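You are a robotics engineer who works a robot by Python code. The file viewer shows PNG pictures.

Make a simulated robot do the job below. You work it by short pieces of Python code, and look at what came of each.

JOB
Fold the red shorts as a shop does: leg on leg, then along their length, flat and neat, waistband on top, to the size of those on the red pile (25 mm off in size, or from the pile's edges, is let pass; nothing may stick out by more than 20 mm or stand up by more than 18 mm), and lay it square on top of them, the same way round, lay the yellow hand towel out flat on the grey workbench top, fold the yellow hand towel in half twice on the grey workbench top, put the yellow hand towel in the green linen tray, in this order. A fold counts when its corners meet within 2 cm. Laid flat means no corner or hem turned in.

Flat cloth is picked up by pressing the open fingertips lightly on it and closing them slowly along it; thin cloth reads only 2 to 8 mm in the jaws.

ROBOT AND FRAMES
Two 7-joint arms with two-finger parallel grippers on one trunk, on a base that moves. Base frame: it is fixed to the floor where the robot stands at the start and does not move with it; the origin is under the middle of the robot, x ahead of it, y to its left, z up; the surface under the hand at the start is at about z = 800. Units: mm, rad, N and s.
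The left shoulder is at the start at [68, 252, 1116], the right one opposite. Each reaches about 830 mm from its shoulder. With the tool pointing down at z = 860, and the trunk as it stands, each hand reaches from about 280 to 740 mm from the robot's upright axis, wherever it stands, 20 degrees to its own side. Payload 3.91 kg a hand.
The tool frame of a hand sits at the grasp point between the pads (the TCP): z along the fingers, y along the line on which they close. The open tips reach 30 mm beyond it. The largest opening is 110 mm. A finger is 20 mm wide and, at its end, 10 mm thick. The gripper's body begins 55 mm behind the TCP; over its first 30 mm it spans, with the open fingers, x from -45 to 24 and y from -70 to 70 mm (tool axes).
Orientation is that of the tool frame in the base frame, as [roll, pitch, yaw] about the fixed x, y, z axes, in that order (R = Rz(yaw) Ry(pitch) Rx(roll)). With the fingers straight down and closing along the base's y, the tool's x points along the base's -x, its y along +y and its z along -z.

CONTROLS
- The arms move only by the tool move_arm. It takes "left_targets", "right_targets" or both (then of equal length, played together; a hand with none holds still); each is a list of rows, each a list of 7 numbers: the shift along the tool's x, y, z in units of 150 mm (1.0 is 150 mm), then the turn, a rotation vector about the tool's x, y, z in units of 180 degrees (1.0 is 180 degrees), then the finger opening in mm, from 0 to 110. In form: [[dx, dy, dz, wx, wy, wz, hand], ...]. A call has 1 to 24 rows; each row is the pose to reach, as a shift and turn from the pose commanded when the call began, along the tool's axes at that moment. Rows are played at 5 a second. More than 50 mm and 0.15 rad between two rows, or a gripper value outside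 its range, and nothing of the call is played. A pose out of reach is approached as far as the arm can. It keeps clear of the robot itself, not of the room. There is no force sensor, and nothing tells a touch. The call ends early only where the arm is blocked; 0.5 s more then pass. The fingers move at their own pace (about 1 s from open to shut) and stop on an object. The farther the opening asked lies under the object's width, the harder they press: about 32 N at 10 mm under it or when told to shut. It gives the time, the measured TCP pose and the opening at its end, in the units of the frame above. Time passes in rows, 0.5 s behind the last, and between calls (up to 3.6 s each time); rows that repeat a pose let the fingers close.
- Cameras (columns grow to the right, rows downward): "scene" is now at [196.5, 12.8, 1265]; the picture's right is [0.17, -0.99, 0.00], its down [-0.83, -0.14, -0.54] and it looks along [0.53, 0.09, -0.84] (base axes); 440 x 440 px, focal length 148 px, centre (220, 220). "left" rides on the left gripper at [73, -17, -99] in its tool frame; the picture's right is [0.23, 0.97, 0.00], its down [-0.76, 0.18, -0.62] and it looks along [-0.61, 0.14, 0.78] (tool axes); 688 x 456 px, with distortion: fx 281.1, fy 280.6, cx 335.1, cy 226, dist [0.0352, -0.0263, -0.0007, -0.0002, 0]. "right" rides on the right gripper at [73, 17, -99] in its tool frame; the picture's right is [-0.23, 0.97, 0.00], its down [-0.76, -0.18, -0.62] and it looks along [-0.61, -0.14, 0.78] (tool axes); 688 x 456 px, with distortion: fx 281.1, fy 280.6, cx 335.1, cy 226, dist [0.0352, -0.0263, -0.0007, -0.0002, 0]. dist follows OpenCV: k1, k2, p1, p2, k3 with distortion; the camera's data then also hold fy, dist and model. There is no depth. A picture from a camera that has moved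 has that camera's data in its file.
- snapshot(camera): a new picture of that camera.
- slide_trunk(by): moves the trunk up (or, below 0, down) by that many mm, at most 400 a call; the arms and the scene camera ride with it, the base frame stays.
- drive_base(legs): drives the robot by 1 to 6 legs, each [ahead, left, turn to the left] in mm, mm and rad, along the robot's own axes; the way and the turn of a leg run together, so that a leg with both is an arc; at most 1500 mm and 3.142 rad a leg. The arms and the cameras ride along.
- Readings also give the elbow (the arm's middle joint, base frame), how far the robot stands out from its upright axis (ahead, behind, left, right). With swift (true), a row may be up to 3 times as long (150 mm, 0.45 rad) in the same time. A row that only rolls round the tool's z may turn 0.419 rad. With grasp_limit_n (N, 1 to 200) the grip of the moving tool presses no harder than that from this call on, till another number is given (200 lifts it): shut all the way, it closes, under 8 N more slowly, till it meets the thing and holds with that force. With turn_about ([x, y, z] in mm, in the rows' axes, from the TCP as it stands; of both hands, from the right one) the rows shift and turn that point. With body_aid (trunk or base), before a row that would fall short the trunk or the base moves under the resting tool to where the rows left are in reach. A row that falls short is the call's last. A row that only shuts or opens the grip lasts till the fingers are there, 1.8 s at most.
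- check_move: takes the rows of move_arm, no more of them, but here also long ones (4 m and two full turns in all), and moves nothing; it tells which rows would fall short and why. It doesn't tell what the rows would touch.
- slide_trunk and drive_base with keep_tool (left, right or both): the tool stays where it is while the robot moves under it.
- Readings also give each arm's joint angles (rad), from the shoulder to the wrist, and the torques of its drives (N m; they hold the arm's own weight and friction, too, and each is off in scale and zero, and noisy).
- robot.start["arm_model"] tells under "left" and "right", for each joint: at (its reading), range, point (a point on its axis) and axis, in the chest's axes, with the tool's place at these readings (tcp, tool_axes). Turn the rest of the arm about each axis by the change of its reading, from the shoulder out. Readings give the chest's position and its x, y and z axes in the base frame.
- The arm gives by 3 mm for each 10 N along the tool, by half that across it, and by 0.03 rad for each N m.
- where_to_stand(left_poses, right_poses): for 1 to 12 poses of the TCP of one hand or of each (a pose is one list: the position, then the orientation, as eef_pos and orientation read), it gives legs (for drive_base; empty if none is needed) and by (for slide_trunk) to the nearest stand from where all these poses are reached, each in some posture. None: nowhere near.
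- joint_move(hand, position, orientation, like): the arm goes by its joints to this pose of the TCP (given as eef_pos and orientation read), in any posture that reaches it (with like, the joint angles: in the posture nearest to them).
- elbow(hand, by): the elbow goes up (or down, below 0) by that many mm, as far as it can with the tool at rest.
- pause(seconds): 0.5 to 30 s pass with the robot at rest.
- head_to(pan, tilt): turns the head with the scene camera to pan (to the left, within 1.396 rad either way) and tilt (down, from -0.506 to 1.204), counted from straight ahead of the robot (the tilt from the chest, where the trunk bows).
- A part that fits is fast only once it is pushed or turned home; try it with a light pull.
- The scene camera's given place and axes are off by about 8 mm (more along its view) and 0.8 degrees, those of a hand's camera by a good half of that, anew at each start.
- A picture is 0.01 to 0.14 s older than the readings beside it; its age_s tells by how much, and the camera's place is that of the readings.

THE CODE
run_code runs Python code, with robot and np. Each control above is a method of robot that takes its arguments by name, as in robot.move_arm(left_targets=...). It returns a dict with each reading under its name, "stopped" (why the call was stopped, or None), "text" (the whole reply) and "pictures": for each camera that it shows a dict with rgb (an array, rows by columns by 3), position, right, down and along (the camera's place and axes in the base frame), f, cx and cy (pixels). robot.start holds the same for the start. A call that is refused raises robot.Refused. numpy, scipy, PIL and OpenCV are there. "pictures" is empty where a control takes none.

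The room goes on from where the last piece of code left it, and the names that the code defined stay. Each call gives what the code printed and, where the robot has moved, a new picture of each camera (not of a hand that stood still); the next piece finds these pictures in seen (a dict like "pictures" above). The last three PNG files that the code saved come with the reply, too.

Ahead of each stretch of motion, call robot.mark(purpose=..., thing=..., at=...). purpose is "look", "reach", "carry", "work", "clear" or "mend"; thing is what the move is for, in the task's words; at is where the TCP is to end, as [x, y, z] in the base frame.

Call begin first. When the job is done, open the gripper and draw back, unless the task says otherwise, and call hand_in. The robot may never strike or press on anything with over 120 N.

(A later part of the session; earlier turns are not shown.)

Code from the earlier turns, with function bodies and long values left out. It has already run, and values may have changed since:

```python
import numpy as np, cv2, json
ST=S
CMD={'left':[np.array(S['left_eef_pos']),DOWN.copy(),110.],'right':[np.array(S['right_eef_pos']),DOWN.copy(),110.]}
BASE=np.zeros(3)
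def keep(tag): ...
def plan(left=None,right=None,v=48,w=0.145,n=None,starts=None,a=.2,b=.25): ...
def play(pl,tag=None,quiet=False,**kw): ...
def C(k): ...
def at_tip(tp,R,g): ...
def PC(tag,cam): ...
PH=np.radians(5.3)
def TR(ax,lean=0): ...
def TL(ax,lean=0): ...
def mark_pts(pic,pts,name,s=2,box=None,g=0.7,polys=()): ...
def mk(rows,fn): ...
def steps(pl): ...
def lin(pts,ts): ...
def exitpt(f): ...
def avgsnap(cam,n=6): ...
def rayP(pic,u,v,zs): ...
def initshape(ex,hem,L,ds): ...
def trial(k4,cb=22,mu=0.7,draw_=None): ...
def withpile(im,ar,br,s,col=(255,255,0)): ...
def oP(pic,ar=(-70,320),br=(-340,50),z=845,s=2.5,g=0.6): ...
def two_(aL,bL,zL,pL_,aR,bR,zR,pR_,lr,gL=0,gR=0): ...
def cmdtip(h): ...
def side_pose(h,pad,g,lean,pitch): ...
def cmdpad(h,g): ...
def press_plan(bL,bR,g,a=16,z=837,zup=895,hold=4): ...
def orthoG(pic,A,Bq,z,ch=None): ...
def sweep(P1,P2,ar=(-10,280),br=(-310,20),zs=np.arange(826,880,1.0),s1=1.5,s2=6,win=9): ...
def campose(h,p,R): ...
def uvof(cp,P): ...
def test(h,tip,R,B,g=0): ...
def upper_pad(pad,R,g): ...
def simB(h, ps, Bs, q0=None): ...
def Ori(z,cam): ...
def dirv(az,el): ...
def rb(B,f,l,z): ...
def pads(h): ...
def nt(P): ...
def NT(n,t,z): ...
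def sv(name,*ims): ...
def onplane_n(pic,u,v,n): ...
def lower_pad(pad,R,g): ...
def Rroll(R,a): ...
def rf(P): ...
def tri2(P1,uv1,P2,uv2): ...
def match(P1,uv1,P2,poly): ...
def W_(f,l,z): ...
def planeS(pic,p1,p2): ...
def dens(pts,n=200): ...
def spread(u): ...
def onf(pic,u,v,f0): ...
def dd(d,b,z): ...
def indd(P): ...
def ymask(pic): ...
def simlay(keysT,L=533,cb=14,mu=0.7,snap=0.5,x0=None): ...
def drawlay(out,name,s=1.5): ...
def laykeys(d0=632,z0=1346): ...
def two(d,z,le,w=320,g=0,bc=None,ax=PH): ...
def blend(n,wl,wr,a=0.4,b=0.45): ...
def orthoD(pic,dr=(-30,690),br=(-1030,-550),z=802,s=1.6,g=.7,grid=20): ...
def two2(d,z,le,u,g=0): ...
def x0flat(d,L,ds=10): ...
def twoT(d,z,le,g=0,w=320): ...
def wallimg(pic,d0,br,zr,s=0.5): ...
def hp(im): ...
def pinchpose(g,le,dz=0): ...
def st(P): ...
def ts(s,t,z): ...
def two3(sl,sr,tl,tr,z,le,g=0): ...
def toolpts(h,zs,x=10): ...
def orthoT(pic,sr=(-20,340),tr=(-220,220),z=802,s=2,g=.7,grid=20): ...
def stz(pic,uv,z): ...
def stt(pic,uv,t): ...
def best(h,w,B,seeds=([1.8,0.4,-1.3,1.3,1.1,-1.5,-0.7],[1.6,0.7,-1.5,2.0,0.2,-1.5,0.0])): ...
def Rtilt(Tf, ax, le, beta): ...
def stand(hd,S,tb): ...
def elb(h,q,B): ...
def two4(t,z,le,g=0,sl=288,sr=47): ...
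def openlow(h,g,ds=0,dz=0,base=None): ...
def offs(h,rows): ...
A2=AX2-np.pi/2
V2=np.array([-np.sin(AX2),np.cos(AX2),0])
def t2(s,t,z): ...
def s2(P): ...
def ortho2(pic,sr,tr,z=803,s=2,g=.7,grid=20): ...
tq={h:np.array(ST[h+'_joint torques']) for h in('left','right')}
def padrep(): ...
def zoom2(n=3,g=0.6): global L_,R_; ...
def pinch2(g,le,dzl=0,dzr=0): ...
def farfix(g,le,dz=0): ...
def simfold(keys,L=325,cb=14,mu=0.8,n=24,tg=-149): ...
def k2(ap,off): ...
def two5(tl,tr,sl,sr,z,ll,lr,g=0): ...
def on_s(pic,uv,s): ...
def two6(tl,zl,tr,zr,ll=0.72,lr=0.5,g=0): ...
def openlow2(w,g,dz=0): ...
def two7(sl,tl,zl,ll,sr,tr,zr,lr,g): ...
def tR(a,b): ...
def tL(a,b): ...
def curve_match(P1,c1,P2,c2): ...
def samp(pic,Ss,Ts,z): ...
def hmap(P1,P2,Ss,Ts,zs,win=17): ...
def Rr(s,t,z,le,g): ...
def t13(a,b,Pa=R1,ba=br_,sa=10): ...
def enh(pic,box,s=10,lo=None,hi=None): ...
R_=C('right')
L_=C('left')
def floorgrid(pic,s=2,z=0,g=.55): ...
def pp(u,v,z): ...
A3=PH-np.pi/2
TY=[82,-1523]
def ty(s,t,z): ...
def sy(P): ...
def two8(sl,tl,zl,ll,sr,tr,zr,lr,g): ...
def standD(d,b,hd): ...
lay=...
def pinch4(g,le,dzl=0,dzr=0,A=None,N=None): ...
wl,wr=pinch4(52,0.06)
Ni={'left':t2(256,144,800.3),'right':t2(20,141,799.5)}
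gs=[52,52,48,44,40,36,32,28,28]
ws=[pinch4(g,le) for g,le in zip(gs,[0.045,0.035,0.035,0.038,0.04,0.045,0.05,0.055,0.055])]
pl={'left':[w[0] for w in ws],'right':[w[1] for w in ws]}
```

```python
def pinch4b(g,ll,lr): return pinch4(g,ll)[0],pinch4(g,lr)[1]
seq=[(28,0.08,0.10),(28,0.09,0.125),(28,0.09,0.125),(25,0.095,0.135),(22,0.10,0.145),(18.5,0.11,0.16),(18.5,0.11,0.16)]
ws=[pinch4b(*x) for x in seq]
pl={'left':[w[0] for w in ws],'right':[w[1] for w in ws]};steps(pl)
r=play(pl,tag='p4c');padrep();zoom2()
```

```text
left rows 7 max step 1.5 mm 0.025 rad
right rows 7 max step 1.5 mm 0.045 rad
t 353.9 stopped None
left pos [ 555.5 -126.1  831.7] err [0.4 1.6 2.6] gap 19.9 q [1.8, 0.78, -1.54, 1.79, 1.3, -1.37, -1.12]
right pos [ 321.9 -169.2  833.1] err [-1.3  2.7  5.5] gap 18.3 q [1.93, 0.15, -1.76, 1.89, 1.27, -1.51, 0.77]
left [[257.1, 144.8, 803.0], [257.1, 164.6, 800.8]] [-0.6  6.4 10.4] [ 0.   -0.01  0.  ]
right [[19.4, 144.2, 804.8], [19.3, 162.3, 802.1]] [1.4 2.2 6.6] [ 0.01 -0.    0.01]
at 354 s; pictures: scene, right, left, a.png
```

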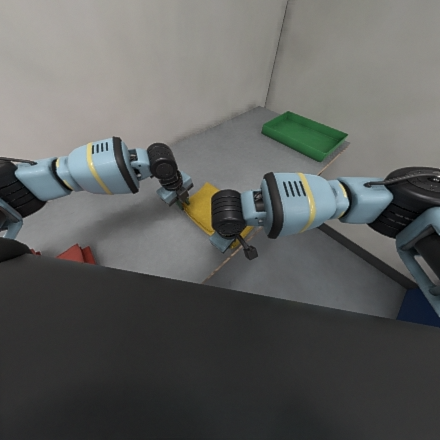

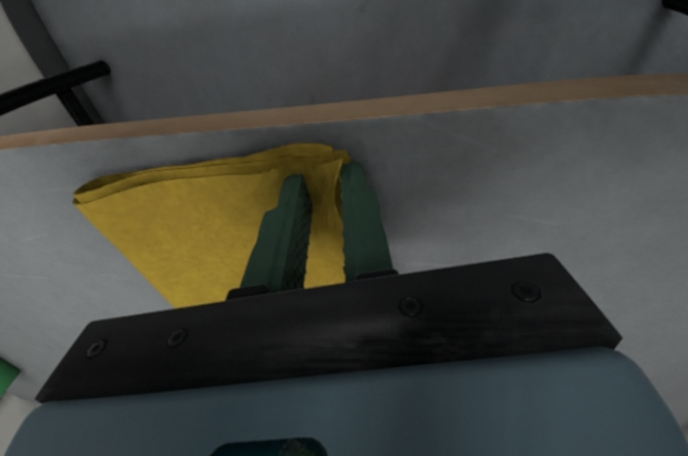

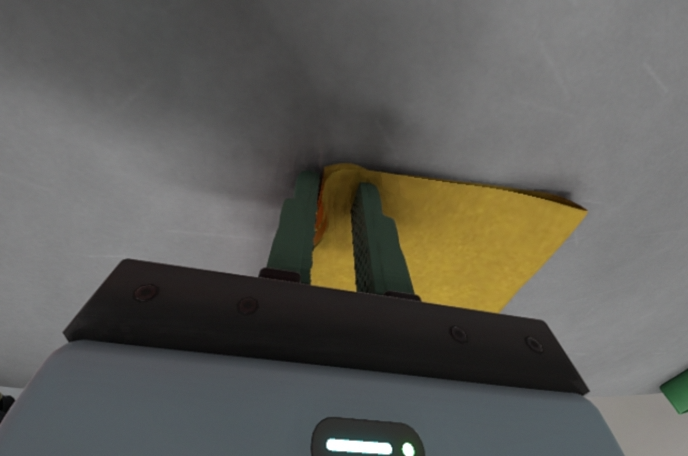

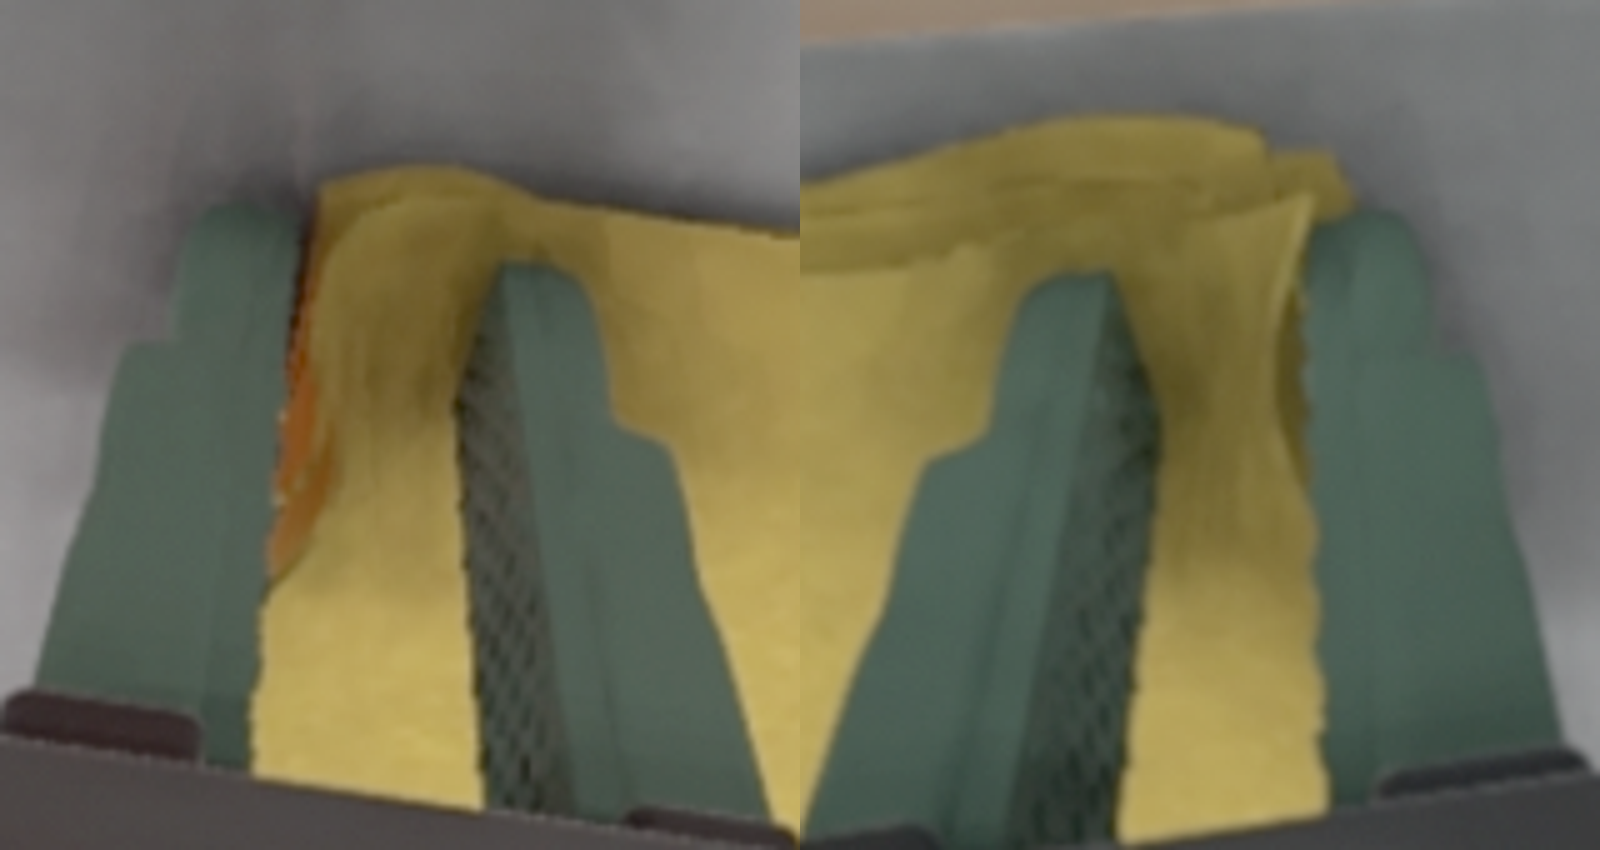

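```python
seen['right']=avgsnap('right',8);seen['left']=avgsnap('left',8);keep('p4c')
sv('a.png',*[ortho2(PC(t,'right'),(-20,60),(110,195),z=803,s=6,g=.6,grid=10) for t in('p4a','p4b','p4c')])
sv('b.png',*[ortho2(PC(t,'left'),(215,295),(110,195),z=803,s=6,g=.6,grid=10) for t in('p4a','p4b','p4c')])
sv('c.png',enh(C('left'),(295,150,385,260),8),enh(C('right'),(275,130,365,240),8))
```

```text
Traceback (most recent call last):
  File "code297", line 2, in <module>
    sv('a.png',*[ortho2(PC(t,'right'),(-20,60),(110,195),z=803,s=6,g=.6,grid=10) for t in('p4a','p4b','p4c')])
                        ~~^^^^^^^^^^^
  File "code30", line 2, in PC
    def PC(tag,cam): return [cal(v,k) for t,k,v in PICS if t==tag and k==cam][-1]
                            ~~~~~~~~~~~~~~~~~~~~~~~~~~~~~~~~~~~~~~~~~~~~~~~~~^^^^
IndexError: list index out of range
at 354 s; pictures: none, as the robot has not moved
```

```python
sv('a.png',*[ortho2(PC(t,'right'),(-20,60),(100,195),z=803,s=7,g=.6,grid=10) for t in('hov4','p4c')])
sv('b.png',*[ortho2(PC(t,'left'),(215,295),(100,195),z=803,s=7,g=.6,grid=10) for t in('hov4','p4c')])
sv('c.png',enh(C('left'),(295,150,385,260),8),enh(C('right'),(275,130,365,240),8))
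```

```text
at 354 s; pictures: a.png, b.png, c.png
```

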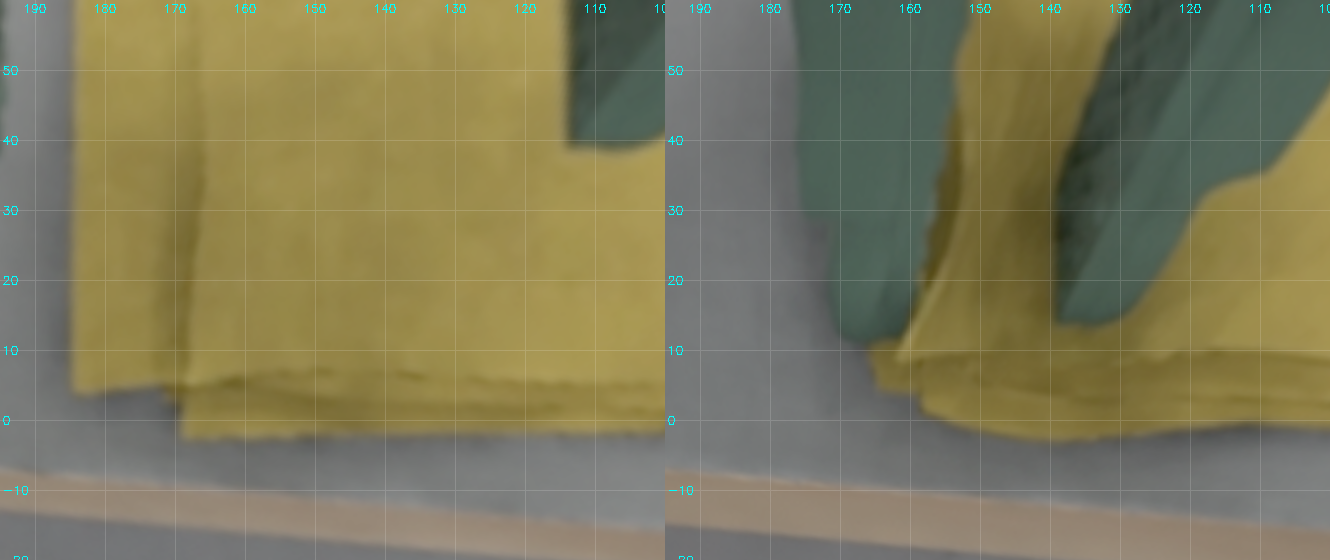

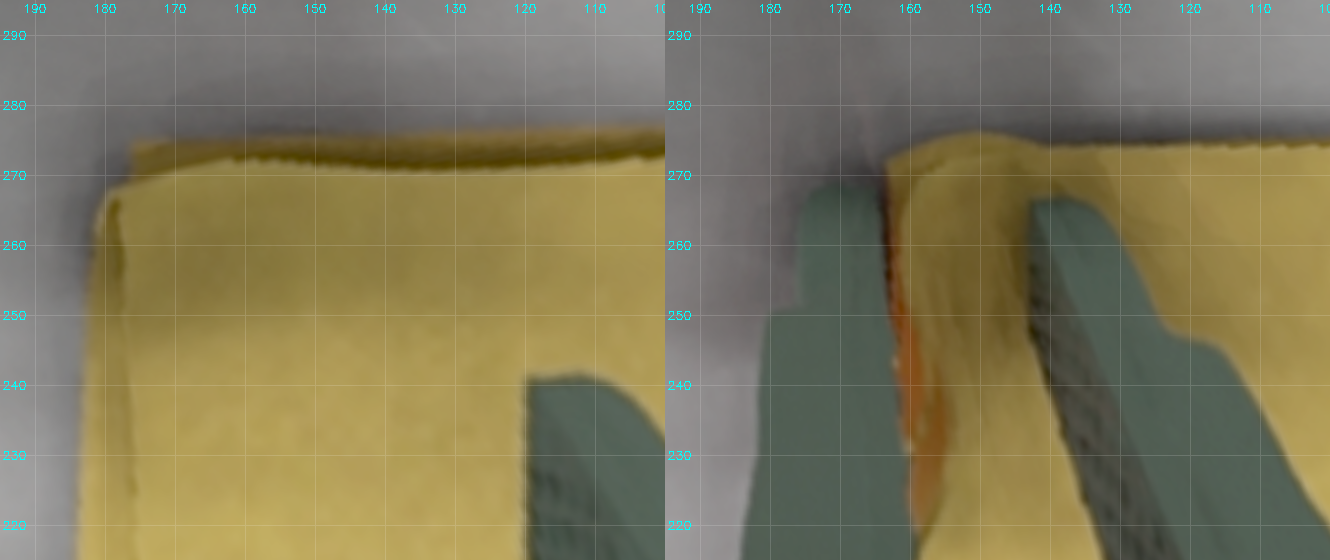

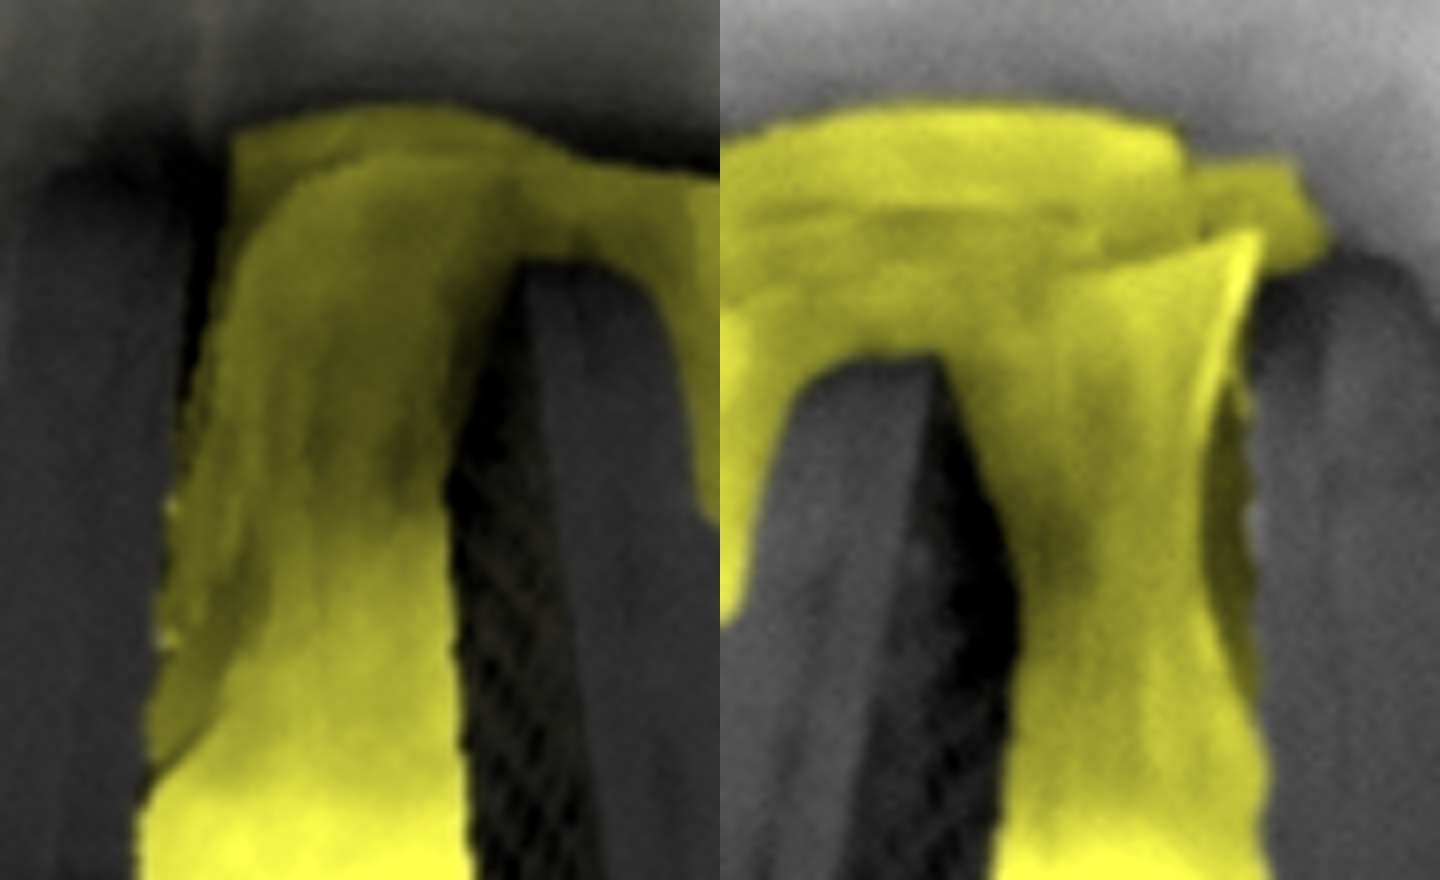

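```python
sv('a.png',np.vstack([ortho2(PC(t,'right'),(-20,60),(-20,195),z=805,s=5,g=.6,grid=10) for t in('hov4','p4c')]))
sv('b.png',np.vstack([ortho2(PC(t,'left'),(215,295),(-20,195),z=805,s=5,g=.6,grid=10) for t in('hov4','p4c')]))
```

```text
at 354 s; pictures: a.png, b.png
```

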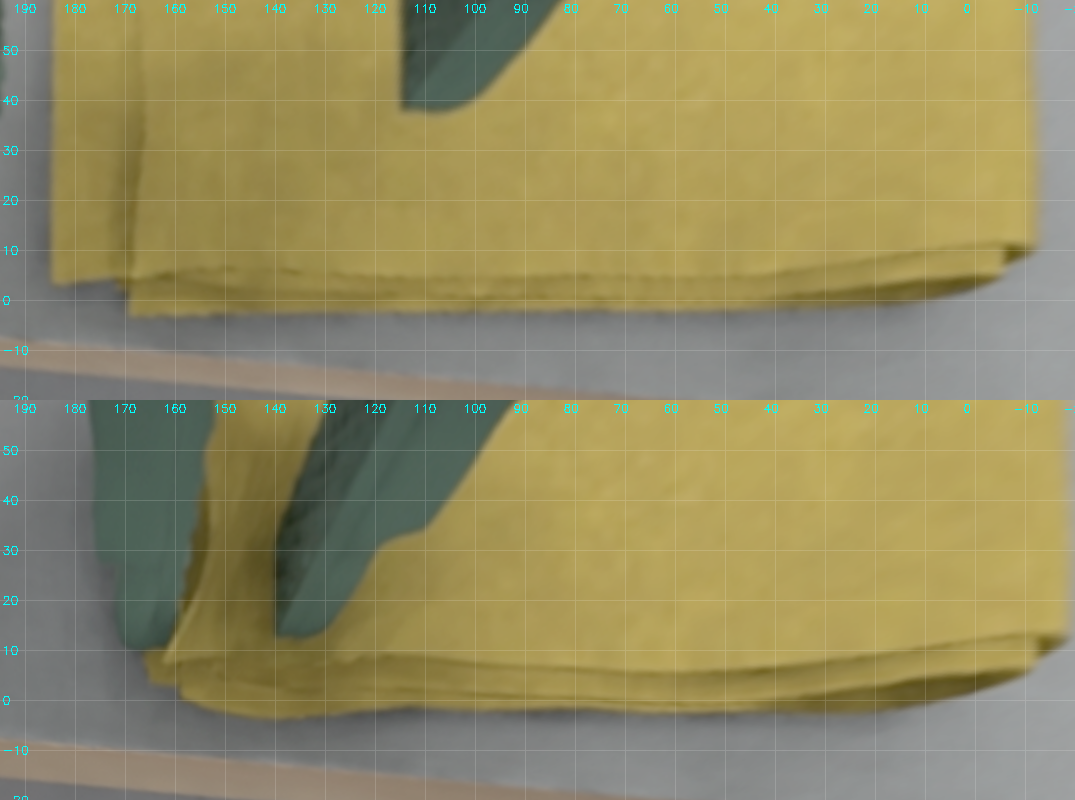

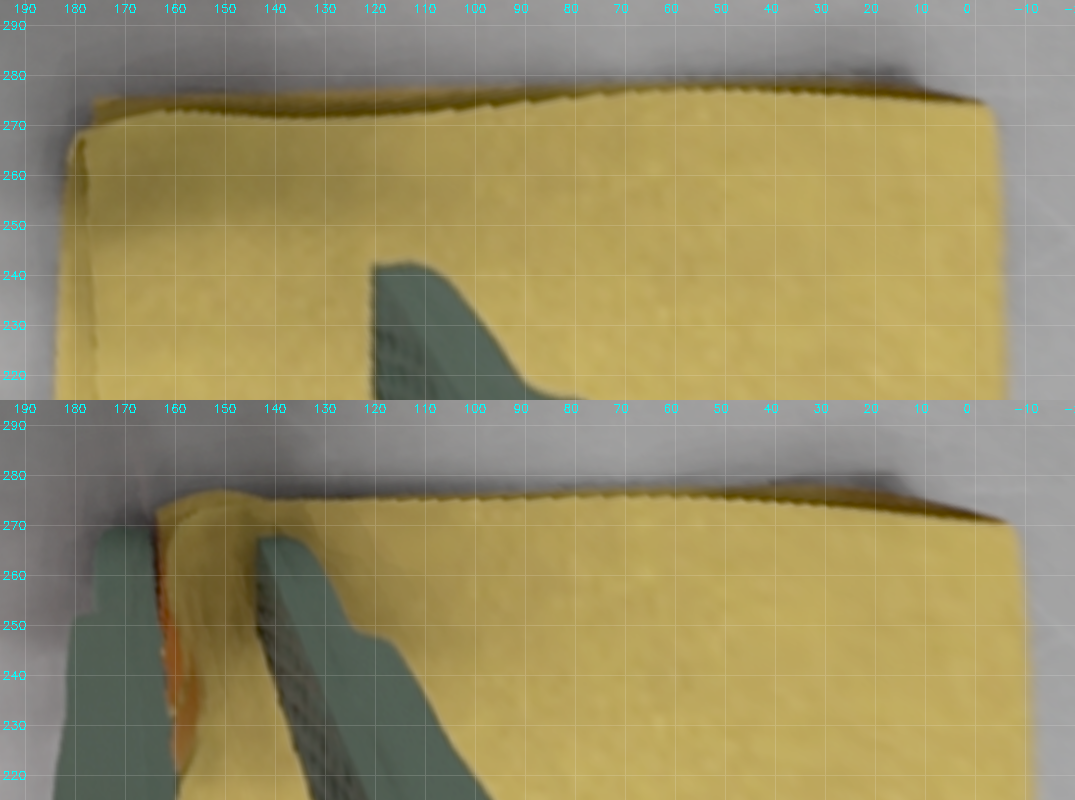

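```python
seq=[(15,0.115,0.165),(11.5,0.12,0.17),(8,0.12,0.17),(4,0.12,0.17),(0,0.12,0.17),(0,0.12,0.17),(0,0.12,0.17)]
ws=[pinch4b(*x) for x in seq]
pl={'left':[w[0] for w in ws],'right':[w[1] for w in ws]};steps(pl)
r=play(pl,tag='p4d');padrep();zoom2(6);keep('p4d')
```

```text
left rows 7 max step 1.8 mm 0.005 rad
right rows 7 max step 1.8 mm 0.005 rad
t 360.3 stopped None
left pos [ 556.  -134.   833.5] err [-0.2  0.   3.7] gap 4.7 q [1.8, 0.77, -1.53, 1.78, 1.29, -1.36, -1.12]
right pos [ 323.7 -176.2  833.3] err [-0.7  1.9  4.7] gap 8.3 q [1.94, 0.16, -1.77, 1.88, 1.26, -1.52, 0.76]
left [[256.1, 143.9, 804.1], [256.1, 148.6, 803.5]] [-1.4 -0.3  6. ] [-0.01 -0.01  0.  ]
right [[19.9, 141.5, 804.4], [19.8, 149.6, 803.0]] [-0.8  0.7  8.4] [ 0.   -0.01  0.01]
at 360 s; pictures: scene, right, left, a.png
```

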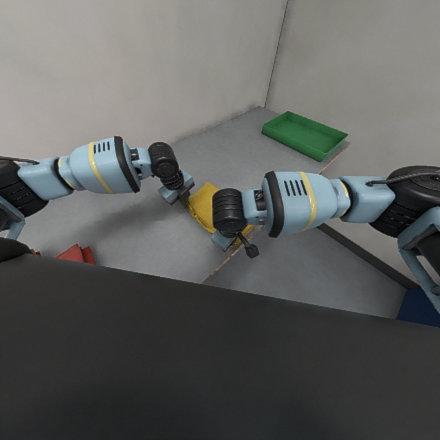

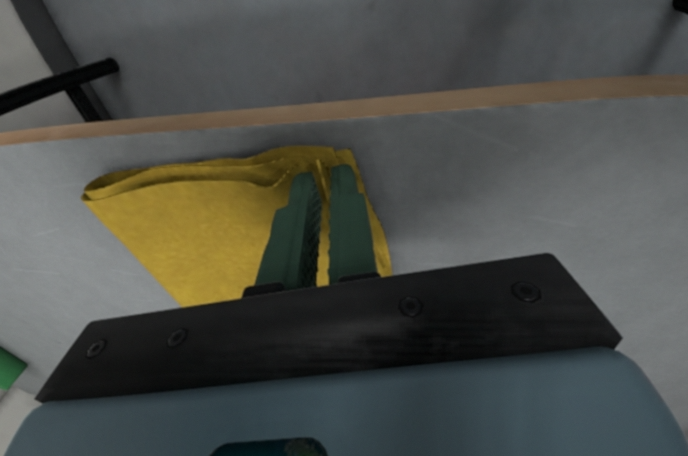

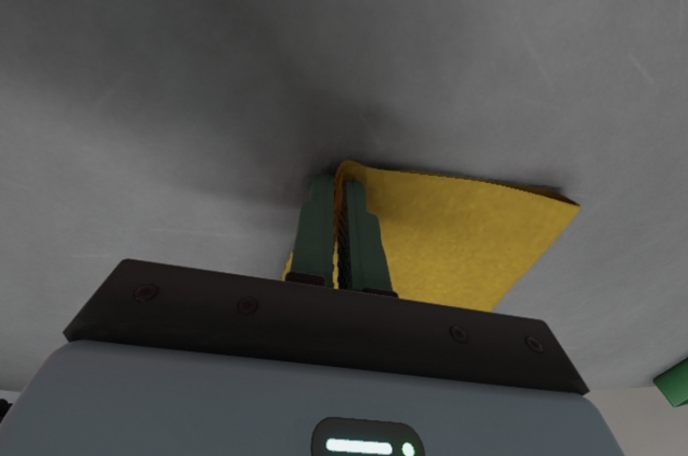

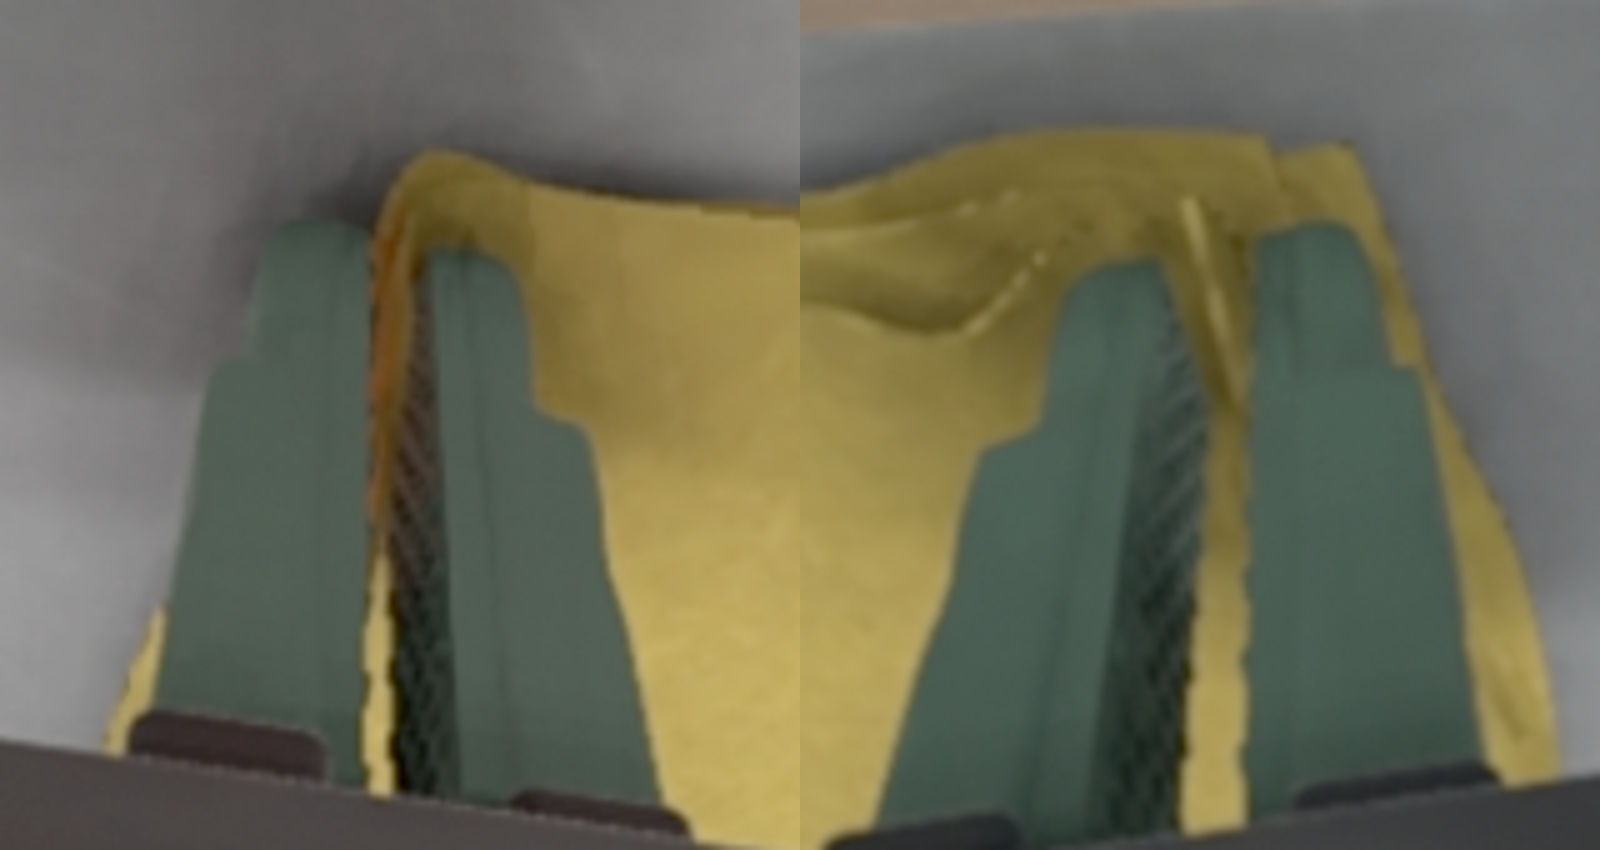

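```python
seen['right']=avgsnap('right',10);seen['left']=avgsnap('left',10);keep('p4d')
sv('a.png',np.vstack([ortho2(PC(t,'right'),(-20,70),(80,200),z=805,s=8,g=.6,grid=10) for t in('p4c','p4d')]))
sv('b.png',enh(C('right'),(250,130,400,290),7))
sv('c.png',mark_pts(C('left'),[],None,s=8,box=(270,145,400,295),g=.5))
```

```text
at 360 s; pictures: a.png, b.png, c.png
```

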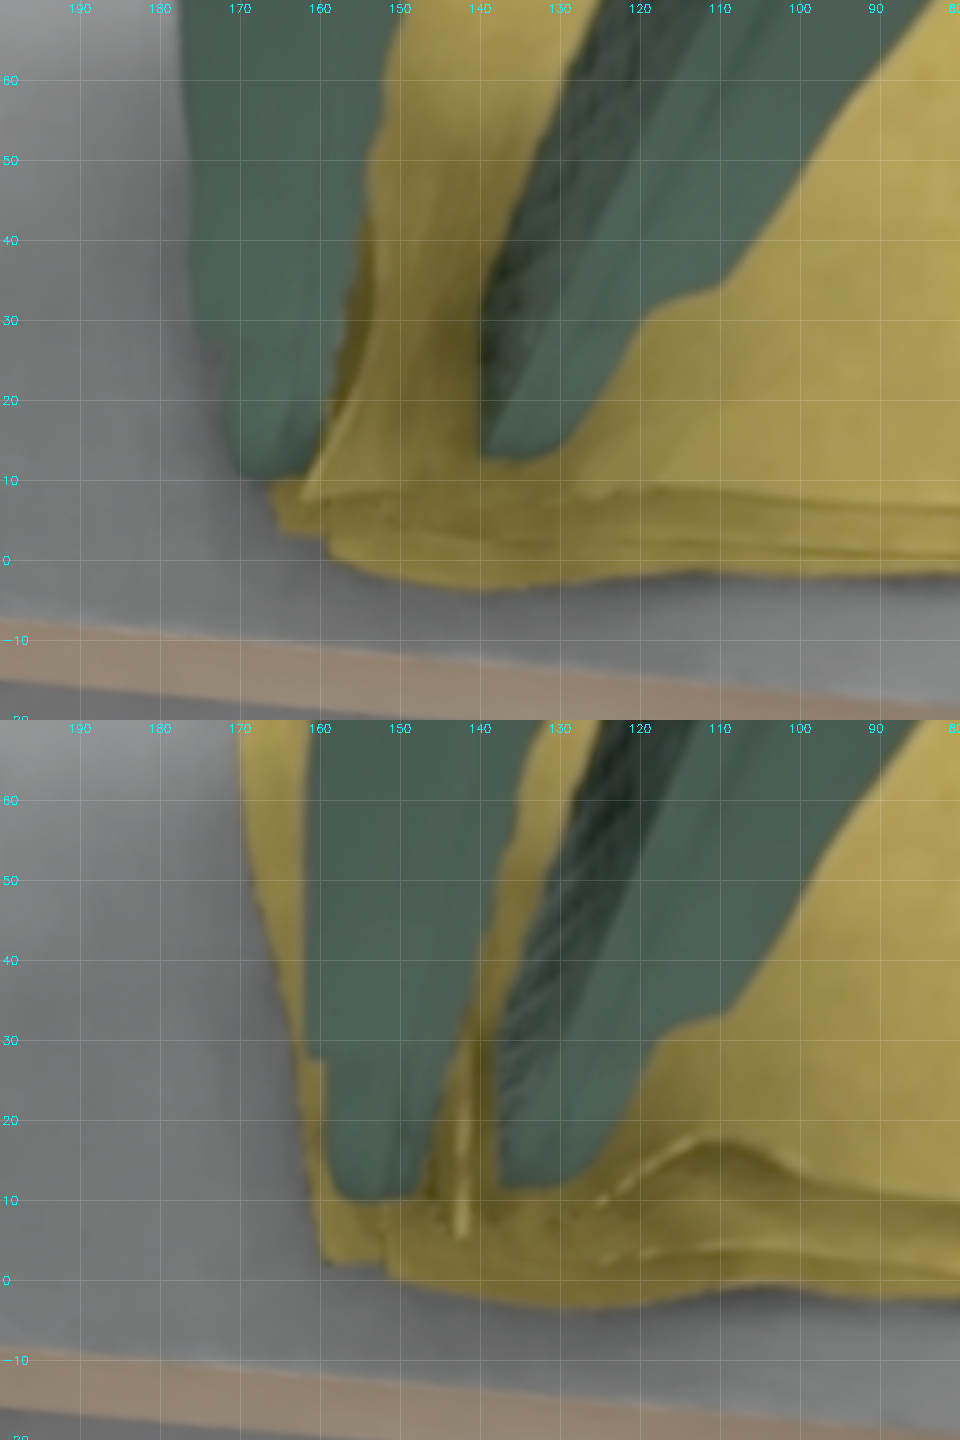

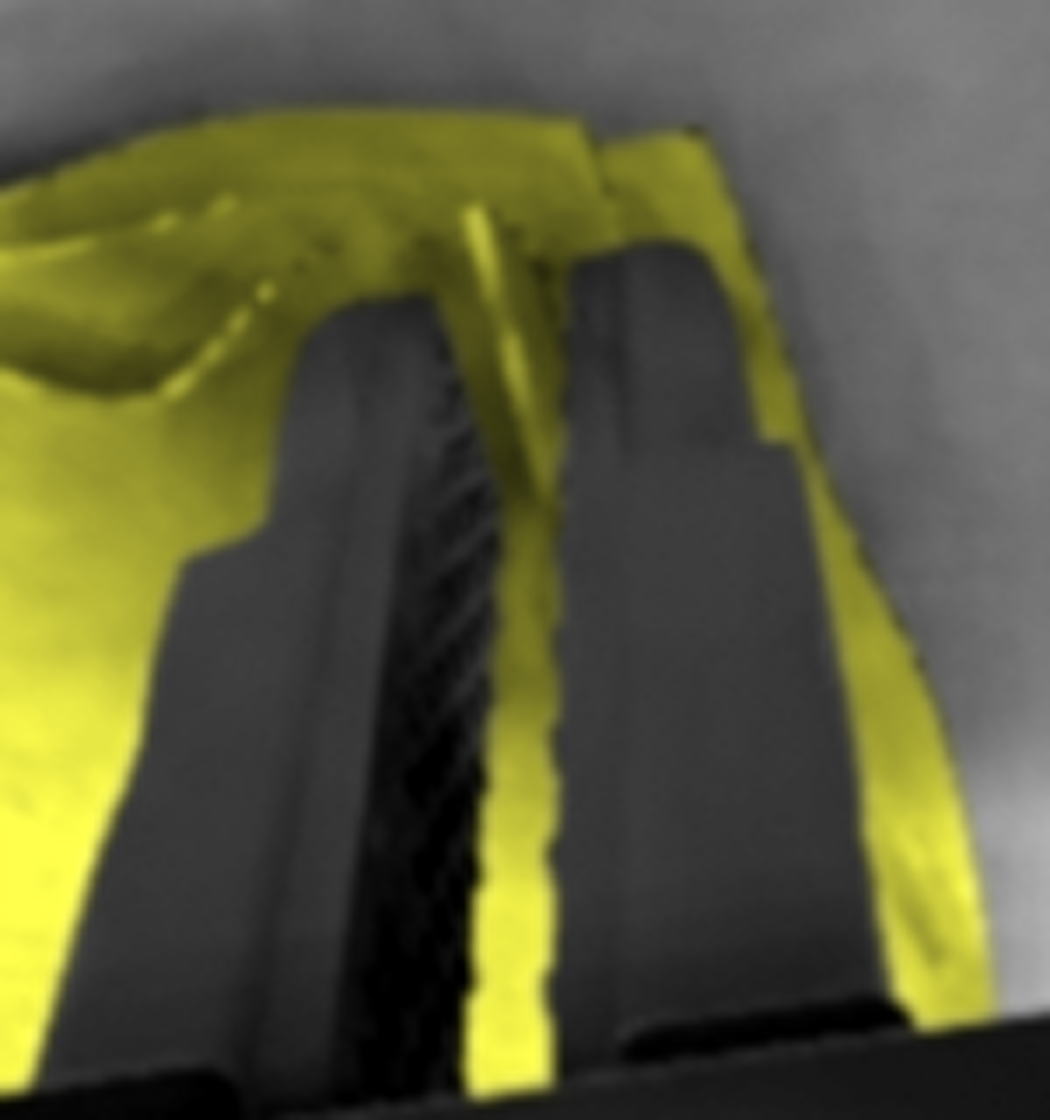

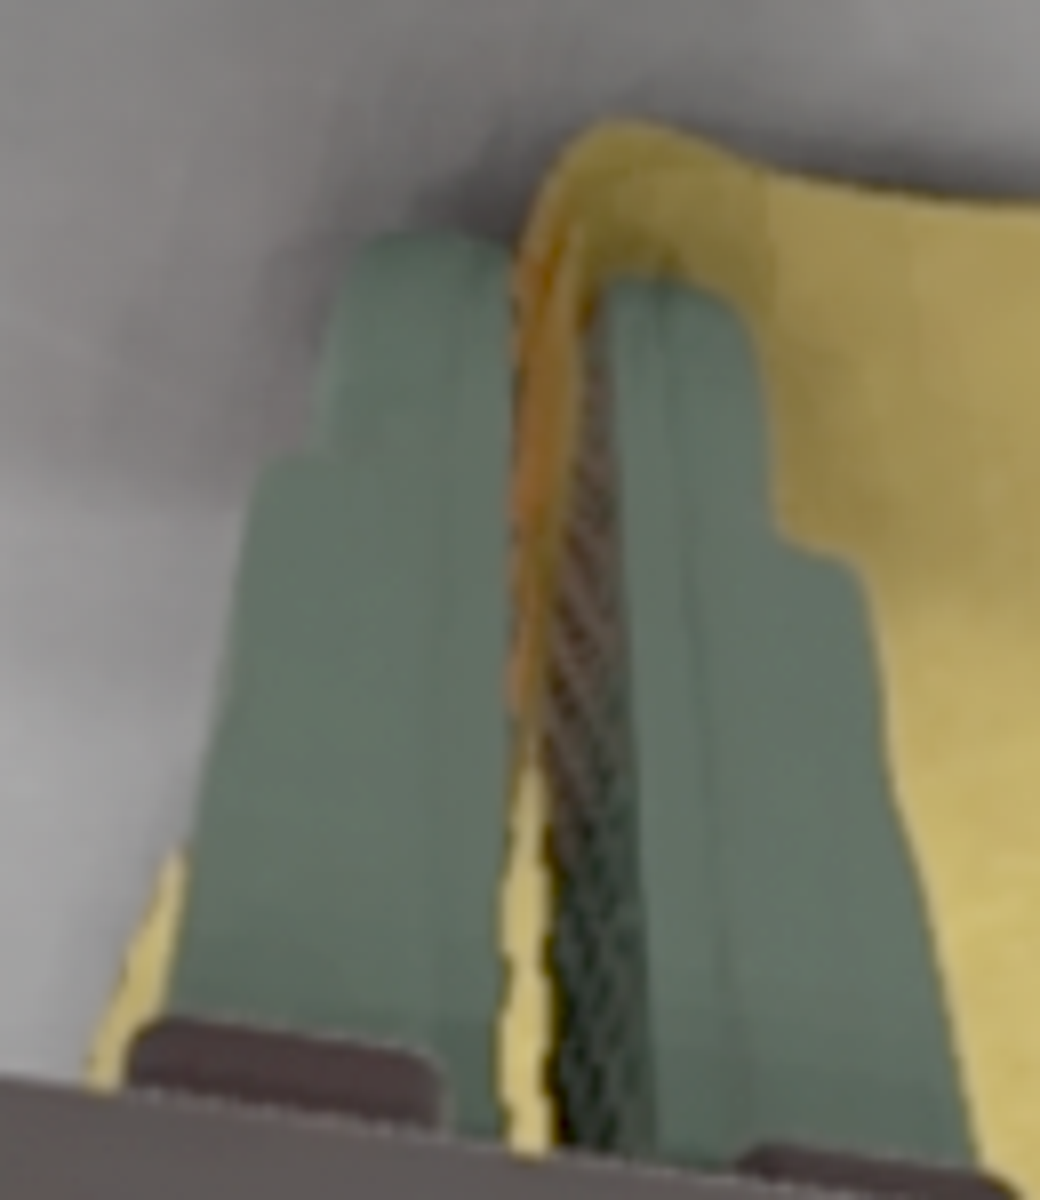

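```python
wl=(CMD['left'][0]+V2*4+[0,0,13],CMD['left'][1],0);wr=(CMD['right'][0]+V2*8+[0,0,19],CMD['right'][1],0)
robot.mark(purpose='carry',thing='folded yellow hand towel',at=[float(x) for x in wr[0]])
pl=plan(left=[(CMD['left'][0]+[0,0,7],CMD['left'][1],0),wl],right=[(CMD['right'][0]+[0,0,9],CMD['right'][1],0),wr],n=5);steps(pl)
r=play(pl,tag='p4e');padrep();zoom2(8);keep('p4e')
sv('b.png',enh(C('right'),(250,120,400,280),7))
```

```text
left rows 5 max step 3.6 mm 0.000 rad
right rows 5 max step 5.7 mm 0.000 rad
t 361.7 stopped None
left pos [ 557.5 -130.9  841.9] err [ 2.  -0.8 -0.9] gap 4.7 q [1.81, 0.79, -1.52, 1.79, 1.3, -1.38, -1.12]
right pos [ 323.5 -169.6  851.1] err [0.5 0.7 3.5] gap 3.7 q [1.96, 0.15, -1.74, 1.91, 1.29, -1.55, 0.78]
left [[258.2, 146.9, 812.4], [258.2, 151.5, 811.8]] [ 0.8 -1.1 -1.3] [-0.   -0.01  0.  ]
right [[20.7, 150.2, 821.8], [20.7, 153.9, 821.2]] [-0.2 -1.2  0.4] [ 0.   -0.    0.01]
at 362 s; pictures: scene, right, left, a.png, b.png
```

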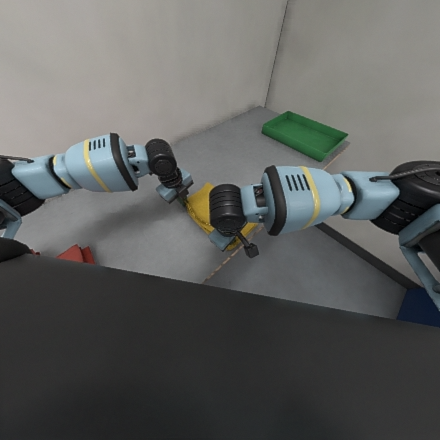

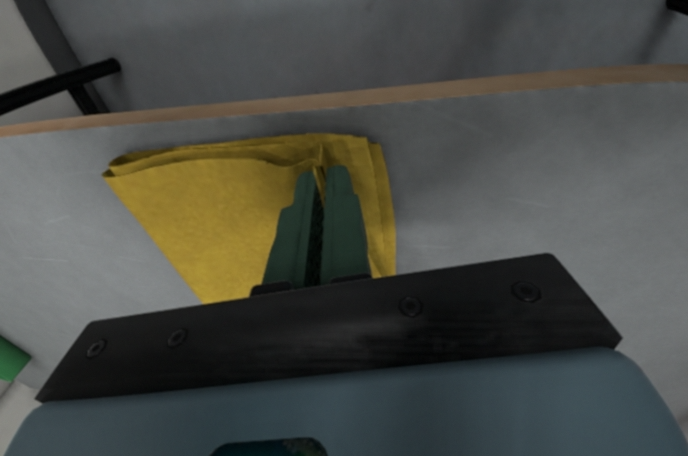

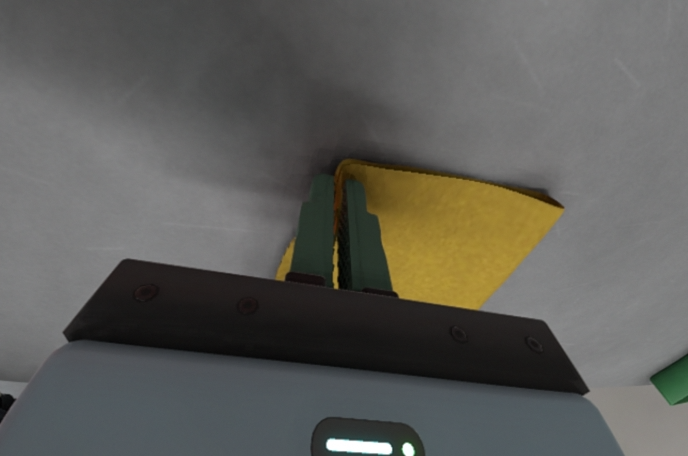

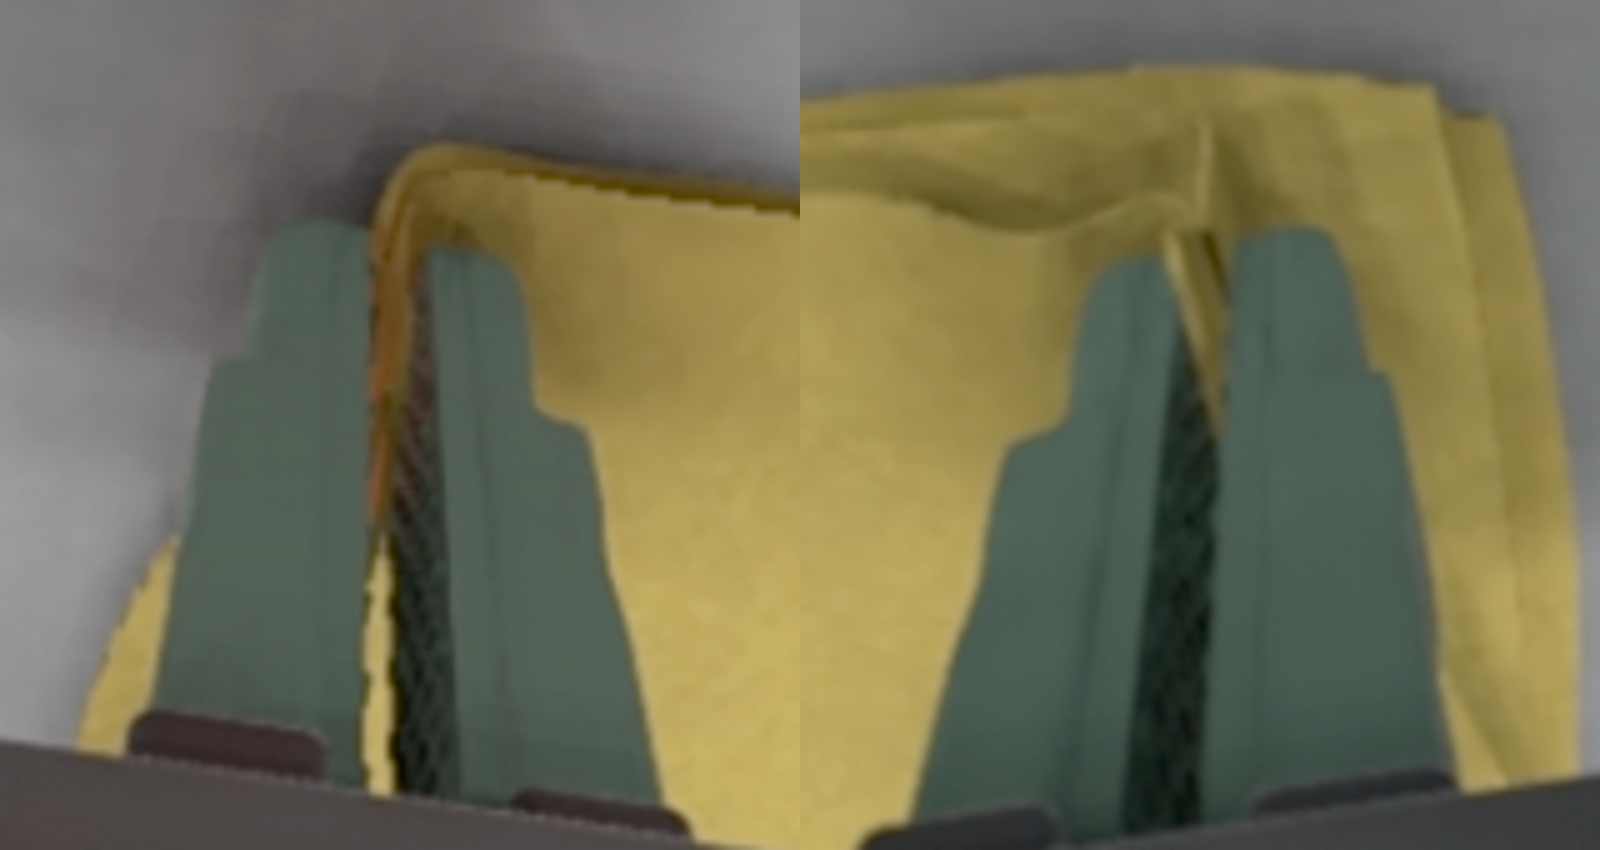

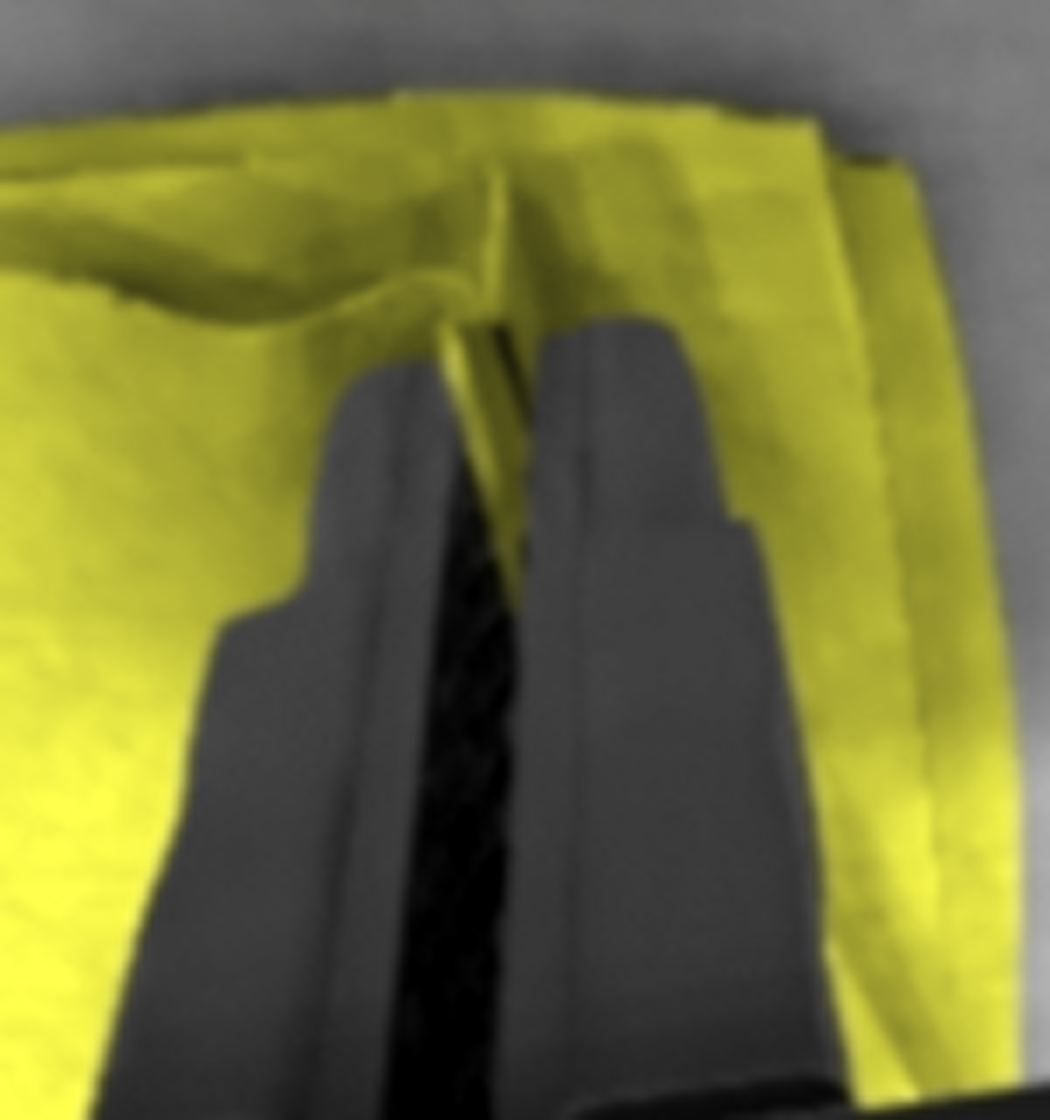

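```python
def P4(h,s,t,z,le,g):
    # pose with the inner (-t) pad tip at s,t,z
    return pinch4(g,le,N={'left':t2(s,t,z),'right':t2(s,t,z)})[0 if h=='left' else 1]
L=[P4('left',256,147,812,0.12,0),P4('left',256,146,811,0.12,0),P4('left',256,145,810,0.12,0),P4('left',256,145,811,0.11,16),P4('left',256,145,812,0.09,32),P4('left',256,146,813,0.07,46),P4('left',256,150,815,0.06,46),P4('left',256,157,818,0.05,46),P4('left',256,165,822,0.04,46),P4('left',256,170,828,0.03,46),P4('left',256,171,834,0.03,46)]
Rw=[P4('right',20,151,821,0.17,0),P4('right',20,154,823,0.17,0),P4('right',20,155,824,0.17,0),P4('right',20,155,825,0.15,16),P4('right',20,155,826,0.12,32),P4('right',20,155,827,0.09,46),P4('right',20,155,828,0.07,46),P4('right',20,154,831,0.05,46),P4('right',20,152,835,0.04,46),P4('right',20,150,838,0.03,46),P4('right',20,149,840,0.03,46)]
pl={'left':L,'right':Rw};steps(pl)
robot.mark(purpose='mend',thing='folded yellow hand towel',at=[float(x) for x in Rw[-1][0]])
r=play(pl,tag='p4f');padrep();zoom2(8);keep('p4f')
sv('b.png',ortho2(R_,(-20,110),(100,210),z=812,s=6,g=.6,grid=10),ortho2(L_,(170,300),(100,210),z=812,s=6,g=.6,grid=10))
```

```text
left rows 11 max step 8.8 mm 0.020 rad
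right rows 11 max step 7.1 mm 0.030 rad
t 364.4 stopped None
left pos [549.9 -90.4 862.8] err [ 1.7 -0.5 -0.5] gap 45.6 q [1.84, 0.86, -1.51, 1.9, 1.38, -1.5, -1.1]
right pos [ 318.6 -152.6  872.7] err [-1.4  1.6  3.4] gap 46.3 q [1.94, 0.18, -1.65, 1.92, 1.4, -1.53, 0.74]
left [[258.0, 170.4, 833.5], [258.2, 216.0, 832.1]] [ 1.7 -1.1 -0.2] [ 0.   -0.02 -0.  ]
right [[19.2, 150.8, 843.3], [18.9, 197.1, 842.1]] [-1.  -2.1  0.9] [ 0.01 -0.01  0.01]
at 364 s; pictures: scene, right, left, a.png, b.png
```

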